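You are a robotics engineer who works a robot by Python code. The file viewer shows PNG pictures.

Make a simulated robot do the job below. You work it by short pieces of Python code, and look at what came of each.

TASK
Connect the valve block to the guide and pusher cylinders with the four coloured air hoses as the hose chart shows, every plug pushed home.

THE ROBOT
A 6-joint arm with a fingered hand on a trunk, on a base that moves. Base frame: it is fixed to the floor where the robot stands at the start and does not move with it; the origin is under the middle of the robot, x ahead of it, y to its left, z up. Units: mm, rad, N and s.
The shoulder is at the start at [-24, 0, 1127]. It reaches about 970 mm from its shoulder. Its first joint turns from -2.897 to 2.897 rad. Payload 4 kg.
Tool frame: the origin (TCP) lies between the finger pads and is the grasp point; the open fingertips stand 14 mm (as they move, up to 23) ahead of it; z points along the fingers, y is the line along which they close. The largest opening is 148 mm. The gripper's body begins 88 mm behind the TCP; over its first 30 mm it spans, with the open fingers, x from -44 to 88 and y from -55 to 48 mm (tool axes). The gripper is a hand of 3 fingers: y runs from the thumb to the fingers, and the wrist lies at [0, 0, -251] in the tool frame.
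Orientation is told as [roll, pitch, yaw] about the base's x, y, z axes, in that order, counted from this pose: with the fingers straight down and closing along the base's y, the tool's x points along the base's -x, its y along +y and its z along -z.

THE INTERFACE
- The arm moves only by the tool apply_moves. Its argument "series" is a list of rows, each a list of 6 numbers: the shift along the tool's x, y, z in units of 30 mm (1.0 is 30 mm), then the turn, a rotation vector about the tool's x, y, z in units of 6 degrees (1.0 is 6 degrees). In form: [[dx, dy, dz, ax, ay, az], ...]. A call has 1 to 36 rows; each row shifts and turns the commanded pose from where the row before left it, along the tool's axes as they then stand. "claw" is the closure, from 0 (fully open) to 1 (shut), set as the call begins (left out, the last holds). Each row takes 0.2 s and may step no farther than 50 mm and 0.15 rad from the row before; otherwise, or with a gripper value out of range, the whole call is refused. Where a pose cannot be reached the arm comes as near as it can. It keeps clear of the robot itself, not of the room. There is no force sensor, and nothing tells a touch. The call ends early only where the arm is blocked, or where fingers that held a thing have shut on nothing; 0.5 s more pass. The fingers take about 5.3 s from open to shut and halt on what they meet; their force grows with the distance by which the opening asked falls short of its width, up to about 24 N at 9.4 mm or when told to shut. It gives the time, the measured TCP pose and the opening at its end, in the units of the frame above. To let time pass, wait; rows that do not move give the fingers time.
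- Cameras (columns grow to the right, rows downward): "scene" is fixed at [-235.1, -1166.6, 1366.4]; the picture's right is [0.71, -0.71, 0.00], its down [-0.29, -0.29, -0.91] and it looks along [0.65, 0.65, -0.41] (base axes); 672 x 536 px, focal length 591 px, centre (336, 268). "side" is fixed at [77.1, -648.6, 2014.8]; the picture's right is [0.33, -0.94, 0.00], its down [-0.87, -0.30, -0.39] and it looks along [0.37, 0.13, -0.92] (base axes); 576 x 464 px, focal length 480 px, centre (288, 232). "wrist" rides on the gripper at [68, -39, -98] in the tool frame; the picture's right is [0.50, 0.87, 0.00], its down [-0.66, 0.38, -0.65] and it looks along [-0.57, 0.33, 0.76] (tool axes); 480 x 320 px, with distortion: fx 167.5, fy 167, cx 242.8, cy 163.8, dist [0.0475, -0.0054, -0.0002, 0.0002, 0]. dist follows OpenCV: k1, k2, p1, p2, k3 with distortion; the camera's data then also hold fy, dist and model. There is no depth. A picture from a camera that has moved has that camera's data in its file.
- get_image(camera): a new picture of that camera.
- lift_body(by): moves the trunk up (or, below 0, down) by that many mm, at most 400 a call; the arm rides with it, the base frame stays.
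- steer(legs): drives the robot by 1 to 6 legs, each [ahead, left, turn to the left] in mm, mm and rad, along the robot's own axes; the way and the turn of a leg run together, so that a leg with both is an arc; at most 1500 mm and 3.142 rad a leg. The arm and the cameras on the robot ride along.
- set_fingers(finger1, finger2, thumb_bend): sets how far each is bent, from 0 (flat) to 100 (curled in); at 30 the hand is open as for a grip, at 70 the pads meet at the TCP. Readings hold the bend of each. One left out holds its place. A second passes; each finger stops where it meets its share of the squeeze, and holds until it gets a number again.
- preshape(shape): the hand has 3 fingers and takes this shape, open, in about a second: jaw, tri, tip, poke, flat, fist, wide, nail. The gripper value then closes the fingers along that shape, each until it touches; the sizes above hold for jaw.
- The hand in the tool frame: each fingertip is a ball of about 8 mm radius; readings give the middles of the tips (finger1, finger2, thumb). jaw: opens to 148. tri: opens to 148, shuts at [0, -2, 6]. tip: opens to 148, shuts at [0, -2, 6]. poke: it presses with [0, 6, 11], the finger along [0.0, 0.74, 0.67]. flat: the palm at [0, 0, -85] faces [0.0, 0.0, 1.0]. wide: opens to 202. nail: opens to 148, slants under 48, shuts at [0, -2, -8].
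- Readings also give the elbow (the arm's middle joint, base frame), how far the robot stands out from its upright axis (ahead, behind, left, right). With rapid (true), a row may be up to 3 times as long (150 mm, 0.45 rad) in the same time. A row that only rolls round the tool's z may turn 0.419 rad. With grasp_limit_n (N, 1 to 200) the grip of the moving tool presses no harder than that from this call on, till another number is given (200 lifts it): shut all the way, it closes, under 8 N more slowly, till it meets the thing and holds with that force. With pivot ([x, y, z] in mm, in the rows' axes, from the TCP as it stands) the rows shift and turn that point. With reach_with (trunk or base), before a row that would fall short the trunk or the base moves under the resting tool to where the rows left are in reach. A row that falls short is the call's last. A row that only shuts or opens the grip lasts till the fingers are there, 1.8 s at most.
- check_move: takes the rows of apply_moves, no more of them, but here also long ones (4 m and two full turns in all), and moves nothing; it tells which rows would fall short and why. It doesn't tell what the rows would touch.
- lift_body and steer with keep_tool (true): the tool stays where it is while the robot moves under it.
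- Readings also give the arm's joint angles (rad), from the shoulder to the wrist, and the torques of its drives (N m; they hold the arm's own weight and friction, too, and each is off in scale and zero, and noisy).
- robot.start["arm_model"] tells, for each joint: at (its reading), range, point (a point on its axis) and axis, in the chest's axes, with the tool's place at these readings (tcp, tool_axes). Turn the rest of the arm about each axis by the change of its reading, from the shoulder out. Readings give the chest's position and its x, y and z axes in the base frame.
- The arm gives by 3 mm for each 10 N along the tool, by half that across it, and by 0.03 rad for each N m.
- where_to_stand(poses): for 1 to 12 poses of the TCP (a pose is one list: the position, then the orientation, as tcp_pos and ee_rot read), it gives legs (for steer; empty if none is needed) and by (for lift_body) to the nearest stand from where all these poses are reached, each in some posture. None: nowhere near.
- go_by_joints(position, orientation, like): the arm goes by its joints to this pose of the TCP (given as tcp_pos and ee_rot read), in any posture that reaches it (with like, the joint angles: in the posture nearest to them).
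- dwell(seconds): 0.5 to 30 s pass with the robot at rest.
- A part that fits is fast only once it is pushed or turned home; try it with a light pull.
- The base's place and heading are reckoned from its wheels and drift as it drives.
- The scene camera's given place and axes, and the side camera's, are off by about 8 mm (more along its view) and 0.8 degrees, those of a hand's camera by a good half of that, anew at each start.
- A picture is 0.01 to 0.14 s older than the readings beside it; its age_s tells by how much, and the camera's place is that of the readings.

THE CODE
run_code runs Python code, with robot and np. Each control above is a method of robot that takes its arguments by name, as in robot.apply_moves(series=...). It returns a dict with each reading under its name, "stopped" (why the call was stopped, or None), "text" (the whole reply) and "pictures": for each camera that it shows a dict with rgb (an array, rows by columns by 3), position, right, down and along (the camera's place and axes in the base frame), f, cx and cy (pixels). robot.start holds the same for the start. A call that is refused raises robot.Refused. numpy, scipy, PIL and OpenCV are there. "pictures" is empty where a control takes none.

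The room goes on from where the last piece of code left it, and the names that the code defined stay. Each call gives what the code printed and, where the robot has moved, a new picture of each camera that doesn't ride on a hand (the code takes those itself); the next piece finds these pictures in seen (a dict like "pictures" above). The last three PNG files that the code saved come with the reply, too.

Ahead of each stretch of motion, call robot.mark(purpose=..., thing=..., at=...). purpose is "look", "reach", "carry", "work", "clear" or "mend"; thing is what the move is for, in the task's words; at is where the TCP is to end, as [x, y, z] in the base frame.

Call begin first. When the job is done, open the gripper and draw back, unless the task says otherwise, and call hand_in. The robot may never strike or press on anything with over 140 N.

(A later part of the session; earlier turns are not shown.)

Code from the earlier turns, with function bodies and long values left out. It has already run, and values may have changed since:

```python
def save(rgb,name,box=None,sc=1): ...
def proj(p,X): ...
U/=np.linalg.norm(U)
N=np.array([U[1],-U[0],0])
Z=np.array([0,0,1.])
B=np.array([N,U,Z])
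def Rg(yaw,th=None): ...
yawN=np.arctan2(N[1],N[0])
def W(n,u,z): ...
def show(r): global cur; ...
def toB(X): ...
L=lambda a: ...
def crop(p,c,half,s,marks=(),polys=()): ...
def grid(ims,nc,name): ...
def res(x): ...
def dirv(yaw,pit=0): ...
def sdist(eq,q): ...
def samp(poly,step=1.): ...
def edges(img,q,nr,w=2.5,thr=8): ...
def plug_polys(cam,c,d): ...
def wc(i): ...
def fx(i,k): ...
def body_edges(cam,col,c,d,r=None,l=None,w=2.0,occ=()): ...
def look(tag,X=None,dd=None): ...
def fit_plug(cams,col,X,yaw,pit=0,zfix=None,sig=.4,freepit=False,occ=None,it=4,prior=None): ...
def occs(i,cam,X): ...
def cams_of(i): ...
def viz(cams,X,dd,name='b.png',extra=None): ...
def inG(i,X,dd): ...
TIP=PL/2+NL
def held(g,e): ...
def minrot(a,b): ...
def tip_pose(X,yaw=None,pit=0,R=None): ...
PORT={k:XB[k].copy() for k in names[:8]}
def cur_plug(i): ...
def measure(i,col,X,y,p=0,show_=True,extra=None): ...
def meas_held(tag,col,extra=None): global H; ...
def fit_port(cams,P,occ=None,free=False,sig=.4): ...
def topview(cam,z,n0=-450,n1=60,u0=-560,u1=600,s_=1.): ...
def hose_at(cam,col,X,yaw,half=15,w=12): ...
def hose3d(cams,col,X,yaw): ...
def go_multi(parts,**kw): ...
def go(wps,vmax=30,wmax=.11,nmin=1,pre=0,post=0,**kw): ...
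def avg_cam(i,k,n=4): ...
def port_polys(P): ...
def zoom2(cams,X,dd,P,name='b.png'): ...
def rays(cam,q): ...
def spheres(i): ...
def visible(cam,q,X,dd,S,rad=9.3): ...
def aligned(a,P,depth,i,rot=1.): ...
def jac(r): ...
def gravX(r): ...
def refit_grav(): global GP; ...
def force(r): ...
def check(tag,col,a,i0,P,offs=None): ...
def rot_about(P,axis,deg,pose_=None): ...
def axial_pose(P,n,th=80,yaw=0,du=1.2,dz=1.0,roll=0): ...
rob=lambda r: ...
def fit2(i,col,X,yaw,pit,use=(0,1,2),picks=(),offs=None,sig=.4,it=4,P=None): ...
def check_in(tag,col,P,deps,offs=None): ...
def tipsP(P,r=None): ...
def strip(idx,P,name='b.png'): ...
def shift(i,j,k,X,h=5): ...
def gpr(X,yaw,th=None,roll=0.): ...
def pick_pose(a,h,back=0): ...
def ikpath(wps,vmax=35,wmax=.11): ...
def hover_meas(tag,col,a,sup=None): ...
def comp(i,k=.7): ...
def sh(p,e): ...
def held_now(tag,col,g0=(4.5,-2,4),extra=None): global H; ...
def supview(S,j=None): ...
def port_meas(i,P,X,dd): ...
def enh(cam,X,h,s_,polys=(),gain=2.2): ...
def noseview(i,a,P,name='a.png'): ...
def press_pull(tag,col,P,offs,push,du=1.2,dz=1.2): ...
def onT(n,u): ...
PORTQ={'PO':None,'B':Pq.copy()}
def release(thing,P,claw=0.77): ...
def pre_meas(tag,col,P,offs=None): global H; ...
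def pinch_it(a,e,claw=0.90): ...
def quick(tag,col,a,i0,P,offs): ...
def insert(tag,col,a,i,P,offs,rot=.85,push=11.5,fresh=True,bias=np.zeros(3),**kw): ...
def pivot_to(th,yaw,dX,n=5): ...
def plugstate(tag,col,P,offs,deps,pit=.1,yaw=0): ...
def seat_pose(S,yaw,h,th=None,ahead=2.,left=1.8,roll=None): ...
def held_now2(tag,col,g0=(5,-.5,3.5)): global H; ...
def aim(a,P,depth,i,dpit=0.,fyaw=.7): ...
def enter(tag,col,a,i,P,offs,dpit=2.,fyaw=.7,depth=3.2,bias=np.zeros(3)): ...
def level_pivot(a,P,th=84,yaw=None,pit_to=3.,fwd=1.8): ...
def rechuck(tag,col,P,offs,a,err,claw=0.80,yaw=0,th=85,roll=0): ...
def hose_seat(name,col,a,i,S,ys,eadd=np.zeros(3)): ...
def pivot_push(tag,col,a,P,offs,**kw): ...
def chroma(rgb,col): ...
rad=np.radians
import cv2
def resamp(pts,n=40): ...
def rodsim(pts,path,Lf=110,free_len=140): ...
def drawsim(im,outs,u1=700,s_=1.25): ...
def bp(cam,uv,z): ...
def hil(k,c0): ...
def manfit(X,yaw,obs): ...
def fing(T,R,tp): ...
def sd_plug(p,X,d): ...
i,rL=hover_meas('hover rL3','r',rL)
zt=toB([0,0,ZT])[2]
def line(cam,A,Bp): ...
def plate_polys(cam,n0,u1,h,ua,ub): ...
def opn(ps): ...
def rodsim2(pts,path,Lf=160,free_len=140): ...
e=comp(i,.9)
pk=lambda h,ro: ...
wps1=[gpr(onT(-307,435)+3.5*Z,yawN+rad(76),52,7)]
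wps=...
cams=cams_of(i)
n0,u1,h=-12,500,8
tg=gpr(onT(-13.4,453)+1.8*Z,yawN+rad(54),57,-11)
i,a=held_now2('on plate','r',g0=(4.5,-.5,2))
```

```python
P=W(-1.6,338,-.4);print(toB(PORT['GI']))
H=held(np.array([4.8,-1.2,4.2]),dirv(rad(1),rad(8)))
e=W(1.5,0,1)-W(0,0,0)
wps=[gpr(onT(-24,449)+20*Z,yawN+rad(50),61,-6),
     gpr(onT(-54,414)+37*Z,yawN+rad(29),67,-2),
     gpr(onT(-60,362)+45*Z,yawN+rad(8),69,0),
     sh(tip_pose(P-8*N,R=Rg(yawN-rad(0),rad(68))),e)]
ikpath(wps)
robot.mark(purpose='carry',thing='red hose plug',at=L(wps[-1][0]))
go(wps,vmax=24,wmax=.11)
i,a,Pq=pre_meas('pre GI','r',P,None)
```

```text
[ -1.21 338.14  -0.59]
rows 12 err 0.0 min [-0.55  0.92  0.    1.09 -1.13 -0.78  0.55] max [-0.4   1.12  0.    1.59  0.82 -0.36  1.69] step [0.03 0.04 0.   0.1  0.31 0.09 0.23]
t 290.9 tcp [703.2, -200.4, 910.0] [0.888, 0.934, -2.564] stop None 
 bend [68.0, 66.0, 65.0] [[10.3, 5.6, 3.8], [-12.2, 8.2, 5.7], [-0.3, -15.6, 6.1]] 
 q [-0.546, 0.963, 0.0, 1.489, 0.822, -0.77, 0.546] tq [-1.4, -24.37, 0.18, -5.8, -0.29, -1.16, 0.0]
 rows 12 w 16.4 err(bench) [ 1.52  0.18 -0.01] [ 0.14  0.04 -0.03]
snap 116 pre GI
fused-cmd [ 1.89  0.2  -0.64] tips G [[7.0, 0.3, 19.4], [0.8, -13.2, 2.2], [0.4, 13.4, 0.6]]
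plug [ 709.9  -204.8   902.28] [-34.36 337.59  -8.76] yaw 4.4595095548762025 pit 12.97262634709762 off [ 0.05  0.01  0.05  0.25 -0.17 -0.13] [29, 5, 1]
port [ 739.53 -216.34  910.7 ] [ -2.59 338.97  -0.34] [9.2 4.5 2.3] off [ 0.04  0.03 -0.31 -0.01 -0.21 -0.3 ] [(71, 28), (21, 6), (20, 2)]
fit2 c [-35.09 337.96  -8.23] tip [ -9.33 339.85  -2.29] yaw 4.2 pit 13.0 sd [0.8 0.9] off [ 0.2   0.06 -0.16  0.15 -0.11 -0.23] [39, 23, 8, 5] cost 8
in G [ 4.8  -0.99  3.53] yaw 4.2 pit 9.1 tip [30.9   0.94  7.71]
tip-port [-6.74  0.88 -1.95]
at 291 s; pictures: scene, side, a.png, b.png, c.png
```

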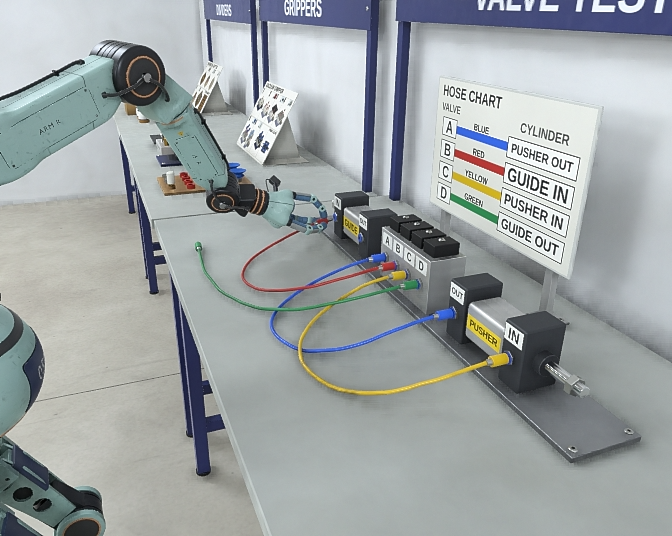

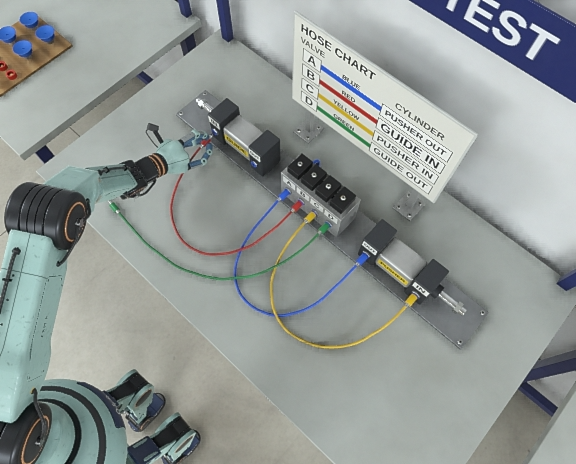

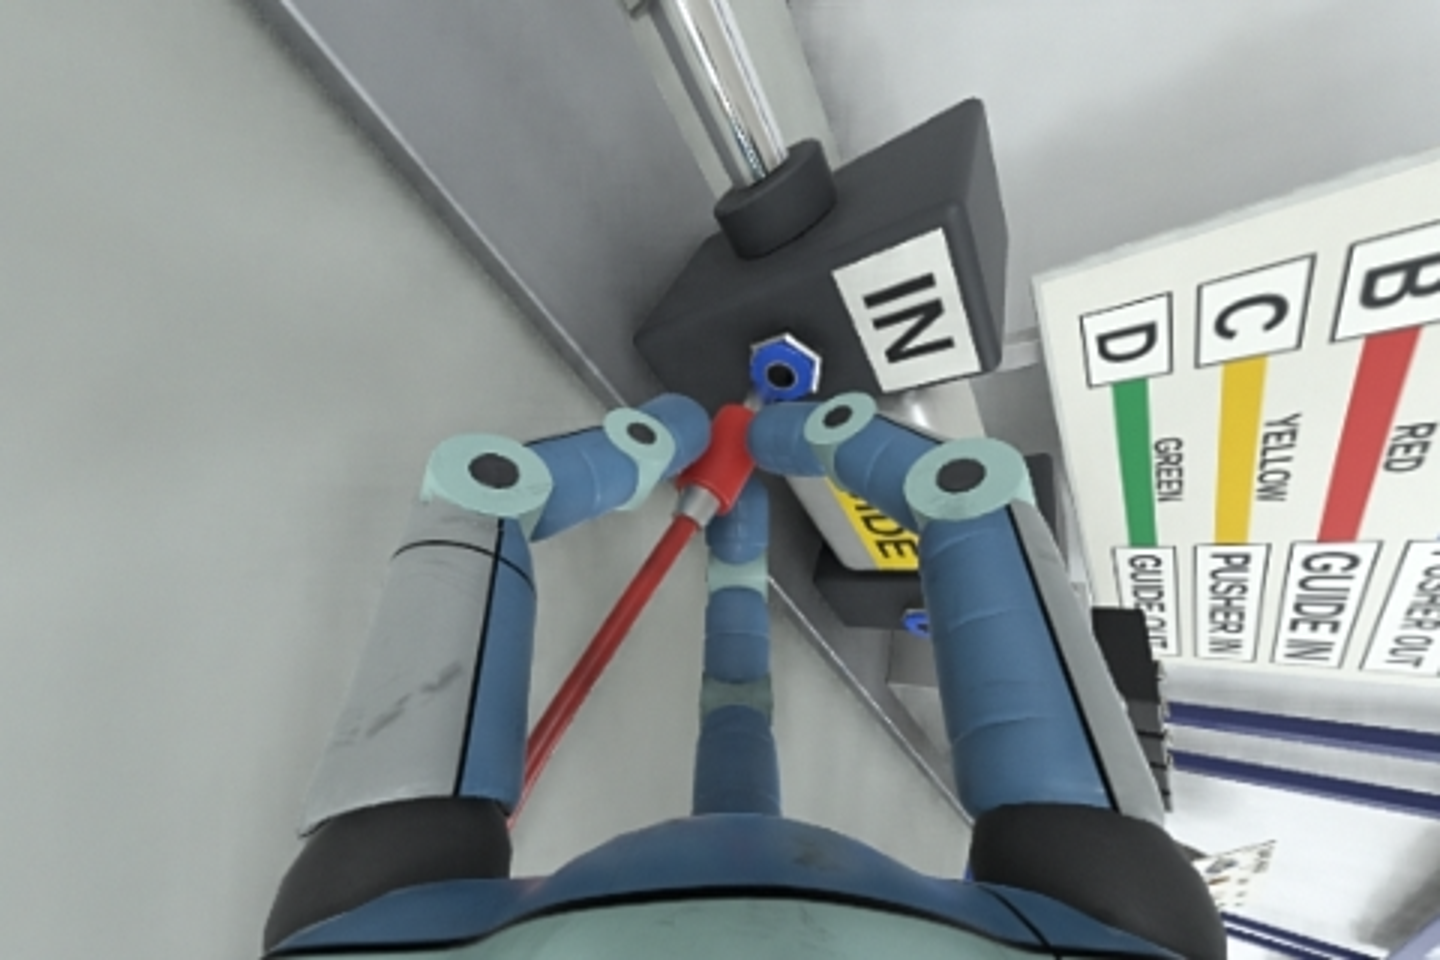

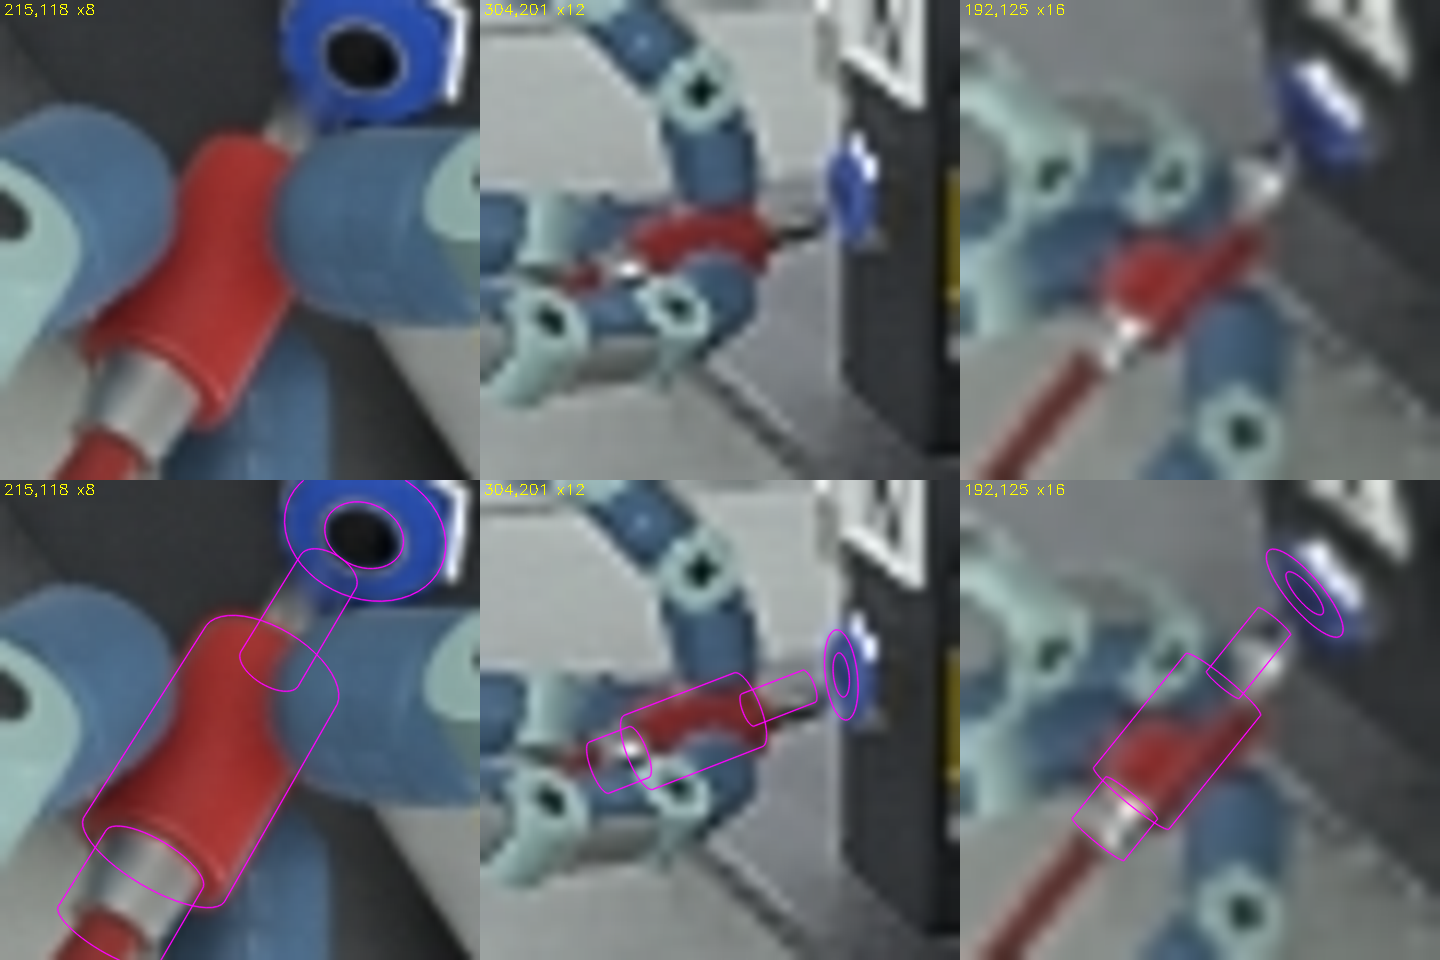

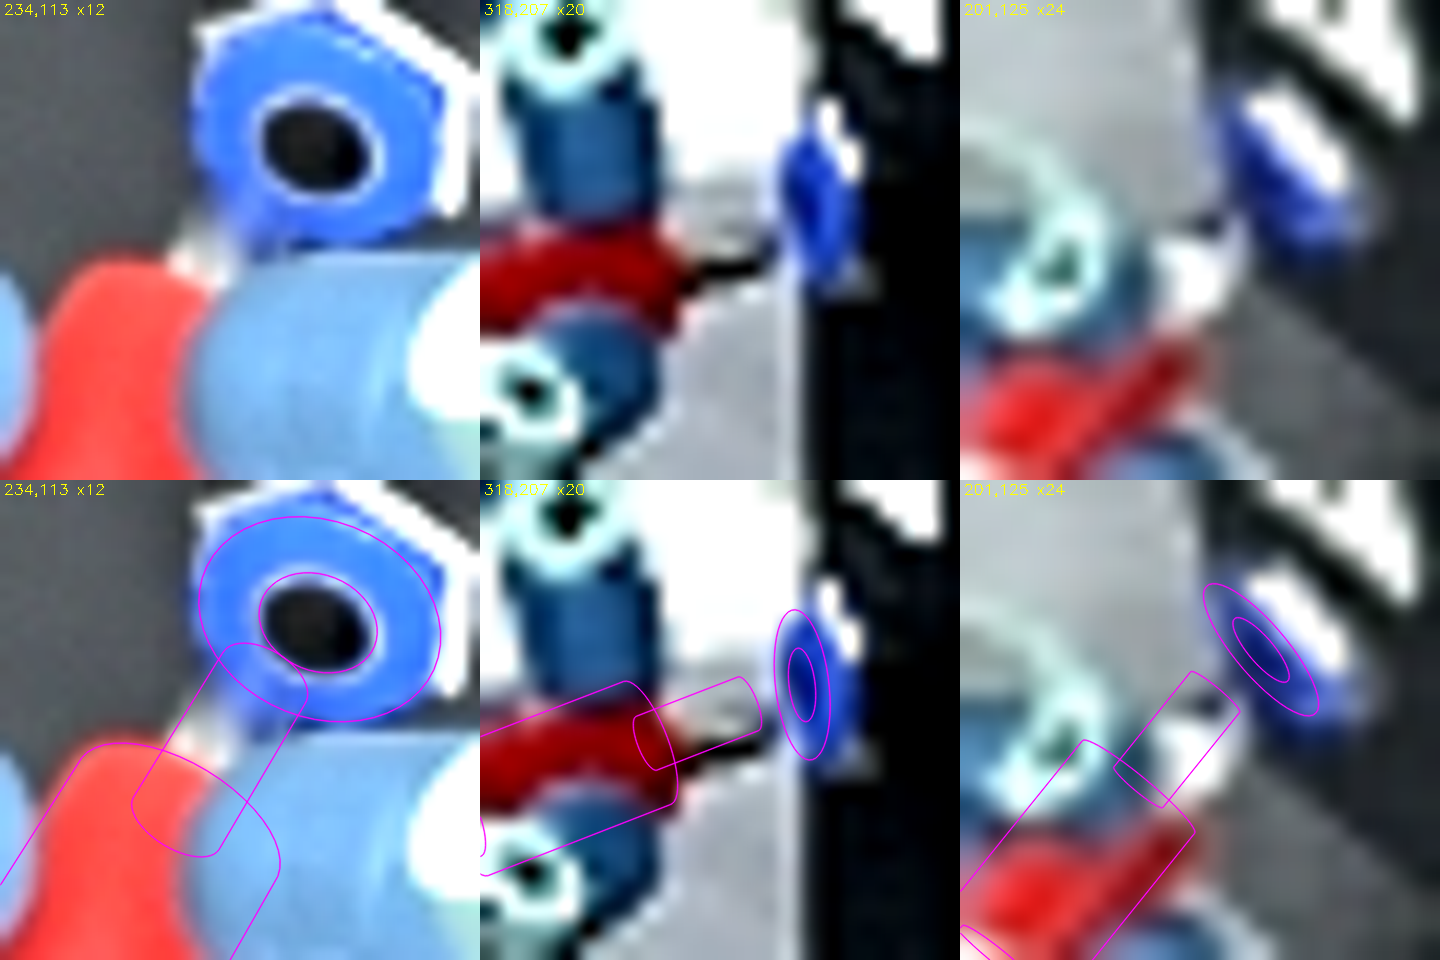

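```python
OFFG=[.05,.05,-.25,0,-.2,-.3];PORTQ['GI']=Pq
robot.mark(purpose='work',thing='red hose plug into guide IN',at=L(Pq-18*N))
i,a=enter('GI','r',a,i,Pq,OFFG,dpit=0,fyaw=.5,bias=.5*U+.6*Z)
```

```text
snap 117 again GI
fit2 c [-35.19 338.05  -8.16] tip [ -9.41 339.82  -2.32] yaw 3.9 pit 12.7 sd [0.8 0.9] off [ 0.17  0.08 -0.29  0.08 -0.28 -0.38] [39, 23, 8, 5] cost 6
in G [ 4.7  -0.9   3.61] yaw 3.9 pit 8.8 tip [30.82  0.9   7.68]
tip-port [-6.81  0.84 -1.99]
t 291.8 tcp [709.7, -201.6, 912.1] [0.889, 0.931, -2.597] stop None 
 bend [68.0, 66.0, 65.0] [[10.3, 5.6, 3.8], [-12.2, 8.2, 5.7], [0.0, -17.5, 5.4]] 
 q [-0.553, 0.972, 0.0, 1.45, 0.892, -0.771, 0.496] tq [-1.32, -24.98, 0.11, -6.05, -0.32, -0.98, 0.06]
 rows 3 w 16.8 err(bench) [ 2.94  0.93 -0.5 ] [-0.02  0.1  -0.01]
snap 118 mouth GI
fit2 c [-29.64 338.65  -4.82] tip [ -3.8  339.28   0.99] yaw 1.4 pit 12.7 sd [0.73 0.86] off [-0.1   0.39 -0.05 -0.09 -0.39 -0.51] [43, 23, 9, 4] cost 6
in G [ 4.24 -0.56  3.54] yaw 3.4 pit 8.7 tip [30.39  1.    7.56]
tip-port [-1.21  0.31  1.32]
t 292.7 tcp [712.0, -203.6, 913.4] [0.889, 0.931, -2.596] stop None 
 bend [68.0, 66.0, 65.0] [[12.0, 5.8, 4.3], [-12.2, 8.2, 5.7], [0.0, -17.5, 5.4]] 
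 q [-0.552, 0.977, 0.0, 1.436, 0.897, -0.764, 0.487] tq [-0.65, -25.27, 0.18, -6.83, -0.44, -1.17, 0.09]
 rows 2 w 17.2 err(bench) [ 1.45 -0.16  1.52] [-0.02  0.1   0.05]
  tips [[-21.3, 1.2, 13.4], [-27.9, -12.7, -5.4], [-28.1, 15.7, -7.4]] mean [-25.8   1.4   0.2] r [13.3 14.7 17.5] F [ 2.3  0.1 -0.2]
snap 119 in GI
fit2 c [-27.53 339.36  -4.17] tip [ -1.86 341.23   2.15] yaw 4.2 pit 13.8 sd [0.78 0.94] off [ 0.03  0.38 -0.34 -0.2  -0.56 -0.63] [47, 22, 10, 6] cost 8
in G [ 3.83 -0.5   3.51] yaw 6.1 pit 9.9 tip [29.79  2.27  8.06]
tip-port [0.73 2.26 2.48]
at 293 s; pictures: scene, side, a.png, b.png
```

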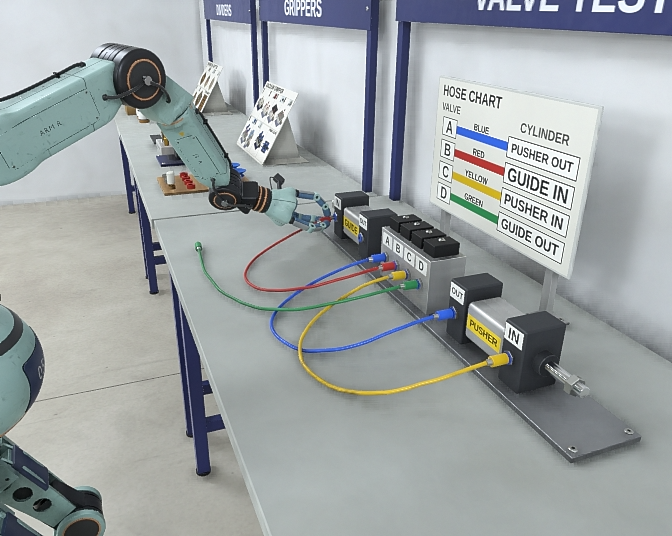

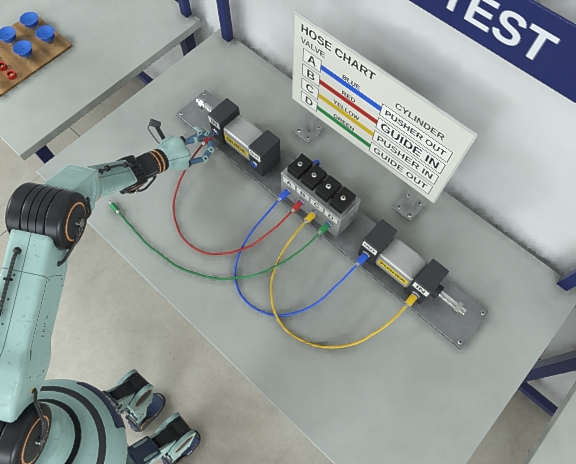

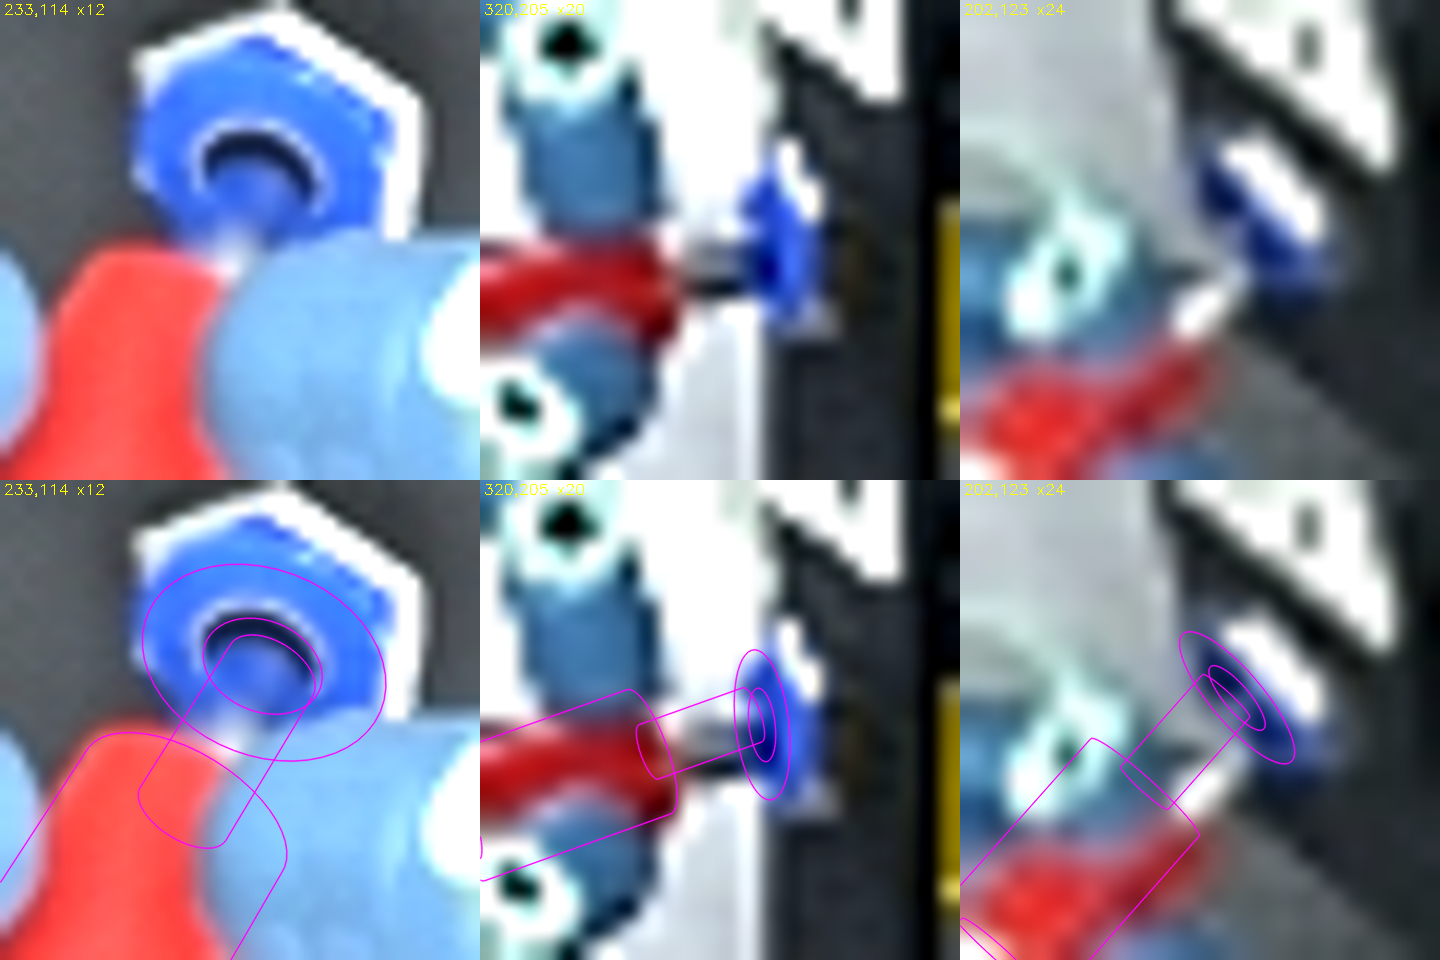

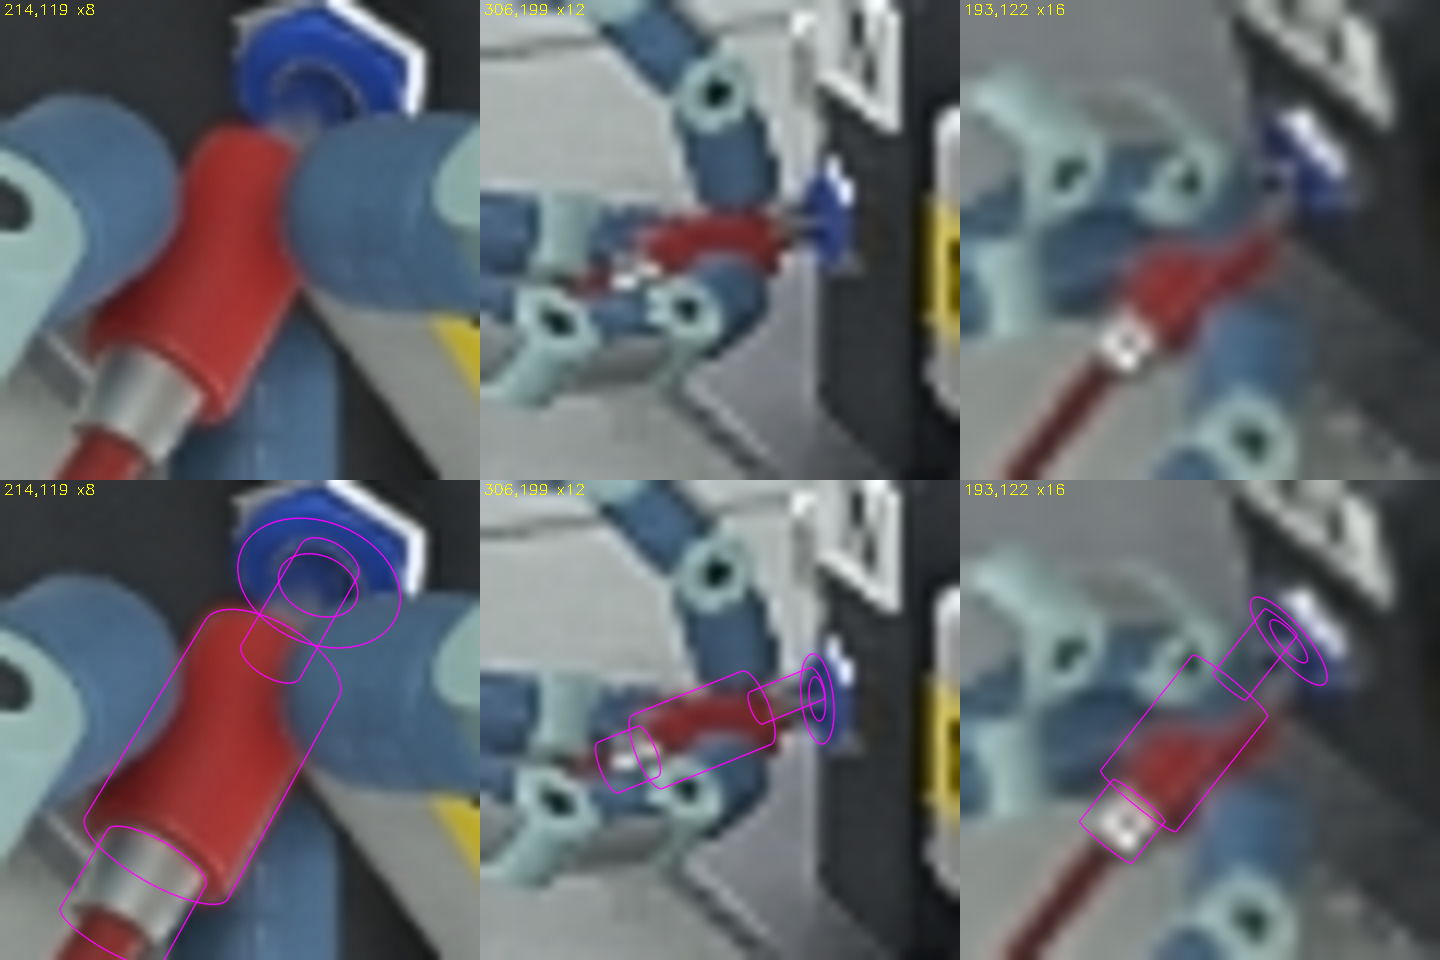

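```python
noseview(i,a,Pq,'a.png')
def zoom(k,P_,hh=11,s_=21):
    c=wc(k);q=proj(c,P_);x0,y0=int(q[0])-hh,int(q[1])-hh;im=c['rgb'][y0:y0+2*hh,x0:x0+2*hh].astype(np.float32);im=np.clip(im/150,0,1)**.8*255
    return cv2.resize(im,None,fx=s_,fy=s_,interpolation=cv2.INTER_CUBIC).clip(0,255).astype(np.uint8)
save(np.hstack([zoom(118,Pq),zoom(119,Pq),zoom(99,PORTQ['D'])]),'b.png')
a2=fit2(i,'r',a[0]-.8*U-.8*Z+N,a[1]-.02,a[2],offs=OFFG,sig=.15,it=5);dd=dirv(a2[1],a2[2]);print(B@(a2[0]+TIP*dd-Pq))
```

```text
fit2 c [-27.   339.15  -4.48] tip [ -1.39 341.26   1.99] yaw 4.7 pit 14.1 sd [0.75 0.9 ] off [ 0.03  0.15 -0.22 -0.04 -0.29 -0.37] [45, 21, 10, 5] cost 9
[1.2  2.28 2.33]
at 293 s; pictures: a.png, b.png
```

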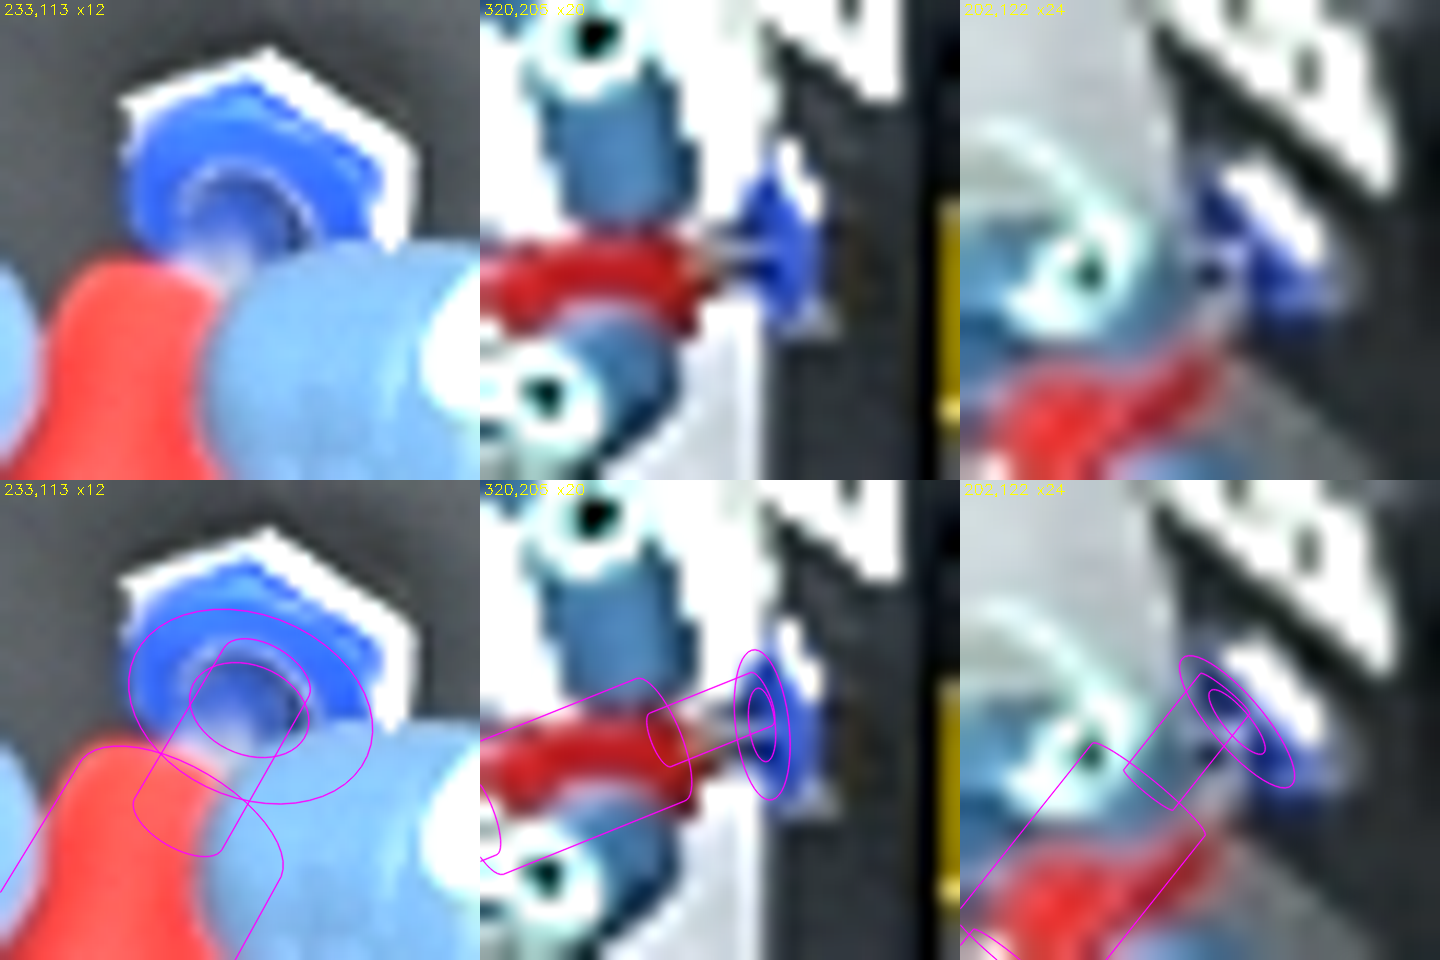

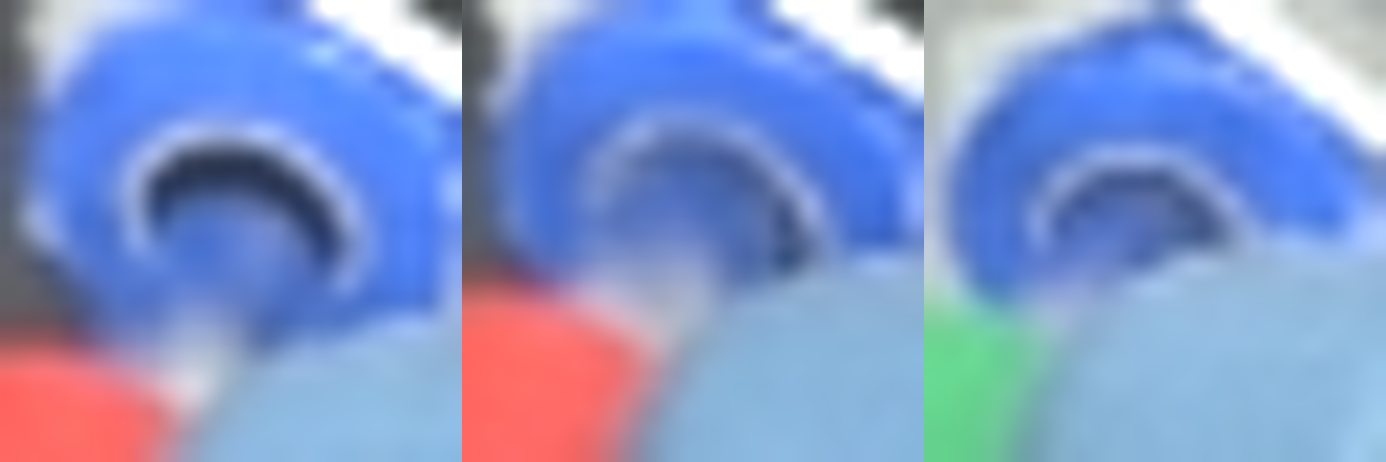

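```python
a_=(a[0]-.6*U-.5*Z,yawN+rad(1.0),a[2])
i,a=pivot_push('GI','r',a_,Pq,OFFG,fwd=2.)
```

```text
dX [1.16 0.3  4.65] yaw -1.9580365300427298
t 294.6 tcp [712.7, -202.9, 914.7] [1.36, 1.037, -2.203] stop None 
 bend [69.0, 66.0, 65.0] [[10.8, 6.1, 3.3], [-12.2, 8.2, 5.7], [-0.1, -16.4, 6.0]] 
 q [-0.562, 1.098, 0.0, 1.421, 0.695, -1.093, 0.67] tq [-1.41, -25.52, 0.26, -6.53, -0.48, -1.39, 0.03]
 rows 8 w 17.0 err(bench) [ 3.07  0.38 -0.84] [-0.02  0.11 -0.07]
  tips [[-25.4, 1.4, 16.0], [-25.5, -11.9, -3.0], [-24.4, 15.4, -4.9]] mean [-25.1   1.7   2.7] r [12.4 14.7 16.4] F [1.8 0.4 0.2]
snap 120 pivot GI
fused-cmd [ 2.59  0.61 -0.61] tips G [[6.9, 0.1, 20.2], [0.8, -13.2, 2.2], [0.2, 14.2, 0.5]]
fit2 c [-25.5  339.08  -2.17] tip [  0.85 340.35   0.27] yaw 2.8 pit 5.3 sd [0.67 0.74] off [ 0.04  0.26 -0.    0.07 -0.28 -0.4 ] [49, 29, 9, 3] cost 7
in G [ 3.54 -1.35  2.25] yaw 4.9 pit -14.5 tip [29.1   0.86 -4.39]
tip-port [3.44 1.38 0.61]
along [-1.17 -3.67 -1.45] perp [[-1.8, 1.6, 18.2], [0.6, -11.6, -0.6], [-0.5, 15.7, -2.7]]
grip point [-26.89  -0.09  -2.21]
t 295.9 tcp [718.9, -205.3, 916.3] [1.363, 1.036, -2.2] stop None 
 bend [71.0, 67.0, 65.0] [[8.6, 5.0, 3.1], [-10.5, 9.3, 4.3], [0.3, -14.5, 5.4]] 
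 q [-0.555, 1.107, 0.0, 1.393, 0.693, -1.075, 0.658] tq [0.38, -26.01, 0.34, -7.51, -0.44, -1.51, 0.05]
 rows 4 w 16.3 err(bench) [0.41 0.64 0.71] [-0.1   0.04 -0.05]
  tips [[-19.2, 1.6, 15.2], [-20.0, -11.6, 0.7], [-18.3, 14.3, -1.9]] mean [-19.1   1.4   4.7] r [ 9.9 14.  14.5] F [ 5.7 -0.2  0.1]
snap 121 push GI
fused-cmd [0.05 0.75 0.75] tips G [[5.6, -0.0, 18.1], [0.4, -13.3, 4.7], [0.3, 12.7, 1.9]]
fit2 c [-21.18 338.77  -0.88] tip [  5.18 340.22   1.42] yaw 3.2 pit 5.0 sd [0.85 0.91] off [ 0.2  -0.23 -0.53  0.07 -0.15 -0.24] [39, 30, 6, 2] cost 11
in G [ 1.22 -1.92  2.96] yaw 5.3 pit -14.9 tip [26.72  0.43 -3.85]
tip-port [7.77 1.25 1.76]
along [ 0.5  -2.25  0.65] perp [[-1.5, 1.9, 15.7], [0.5, -11.2, 1.5], [-0.7, 14.6, -1.4]]
at 296 s; pictures: scene, side, a.png, b.png
```

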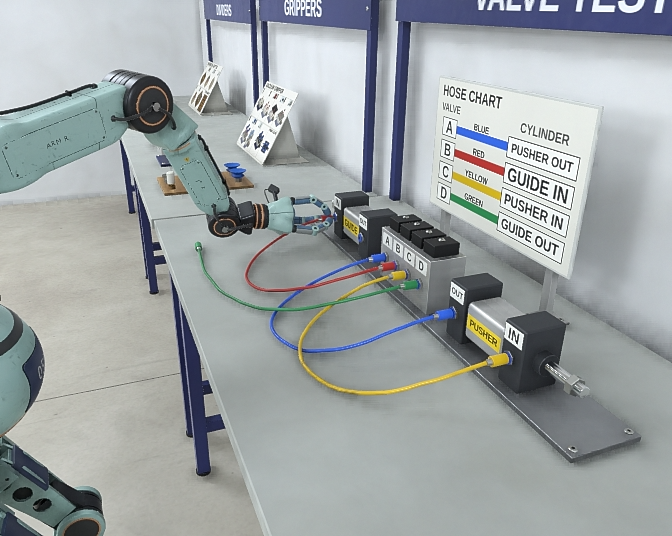

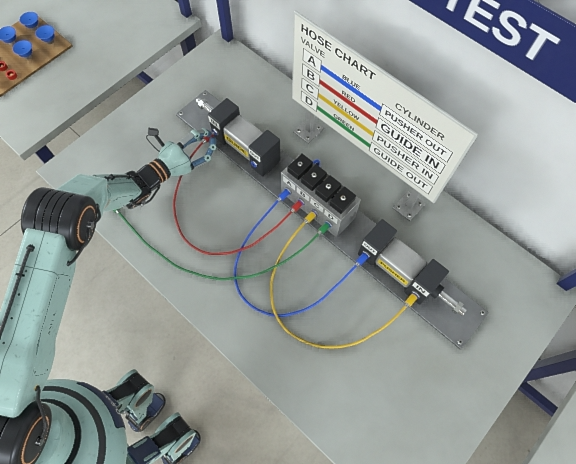

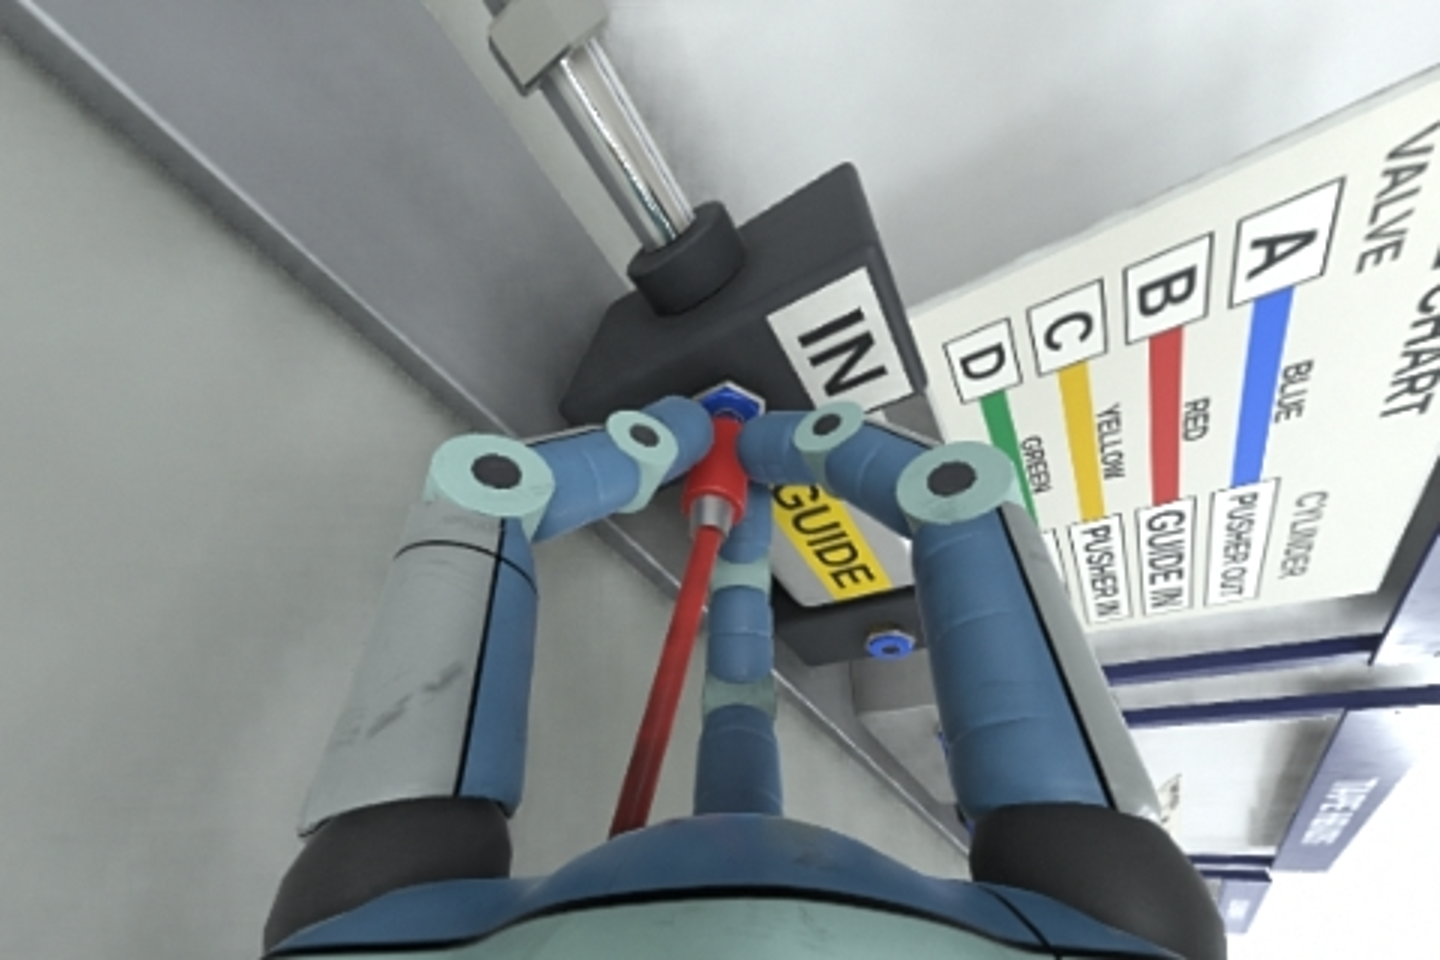

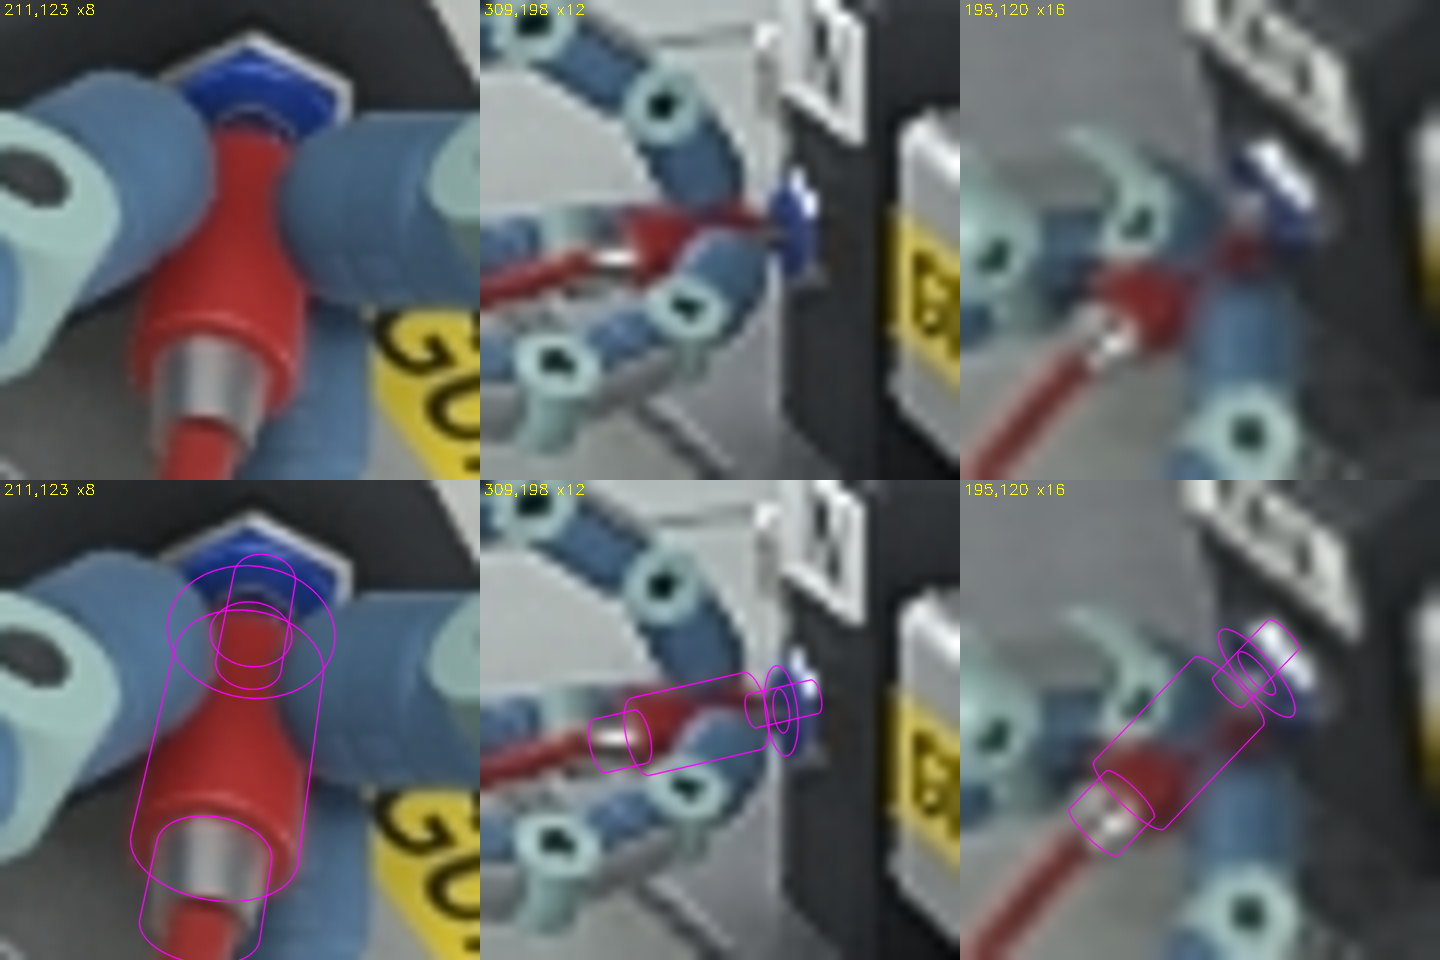

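```python
a2=rechuck('GI','r',Pq,OFFG,a,err=(2.0,.5,.3),yaw=0)
```

```text
t 297.9 tcp [711.6, -205.9, 910.7] [1.404, 1.041, -2.133] stop None 
 bend [62.0, 62.0, 61.0] [[20.6, 10.8, 6.3], [-18.6, 11.9, 4.8], [0.9, -22.6, 6.5]] 
 q [-0.545, 1.114, 0.0, 1.424, 0.63, -1.114, 0.709] tq [-0.97, -24.68, 0.13, -5.48, -0.27, -1.22, 0.07]
 rows 5 w 31.1 err(bench) [ 1.47 -0.93  0.42] [-0.01 -0.19 -0.19]
  tips [[-21.5, -0.8, 22.6], [-25.9, -21.3, -10.5], [-24.1, 18.3, -11.0]] mean [-23.8  -1.3   0.4] r [23.3 22.1 22.6] F [ 0.6 -0.1 -0.7]
t 300.5 tcp [712.9, -205.4, 909.6] [1.405, 1.041, -2.133] stop None 
 bend [67.0, 69.0, 65.0] [[11.8, 6.5, 5.0], [-8.8, 6.1, 5.3], [0.1, -16.1, 4.0]] 
 q [-0.545, 1.115, 0.0, 1.422, 0.632, -1.114, 0.707] tq [-2.14, -23.98, 0.3, -4.88, -0.34, -1.06, 0.04]
 rows 3 w 15.5 err(bench) [ 2.46  0.06 -0.68] [-0.01 -0.22 -0.24]
  tips [[-22.7, -0.5, 11.9], [-23.9, -10.4, -6.1], [-25.4, 13.3, -9.4]] mean [-24.    0.8  -1.2] r [13.5 10.7 16.1] F [-1.7  0.4 -1. ]
snap 122 chuck GI
fused-cmd [ 2.51 -0.07 -0.1 ] tips G [[8.9, 0.3, 20.5], [1.2, -9.7, 4.1], [-1.4, 14.0, 1.6]]
fit2 c [-21.   338.63  -2.31] tip [  5.27 340.41   0.6 ] yaw 3.9 pit 6.3 sd [0.56 0.53] off [ 0.06  0.24 -0.15 -0.06 -0.6  -0.4 ] [45, 31, 7, 4] cost 14
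in G [7.55 0.56 5.45] yaw 4.3 pit -14.9 tip [33.09  2.49 -1.36]
tip-port [7.86 1.43 0.94]
along [-2.61 -6.5  -6.7 ] perp [[-1.6, -0.1, 14.7], [1.0, -9.8, -2.8], [-0.3, 13.9, -6.1]]
at 300 s; pictures: scene, side, a.png, b.png
```

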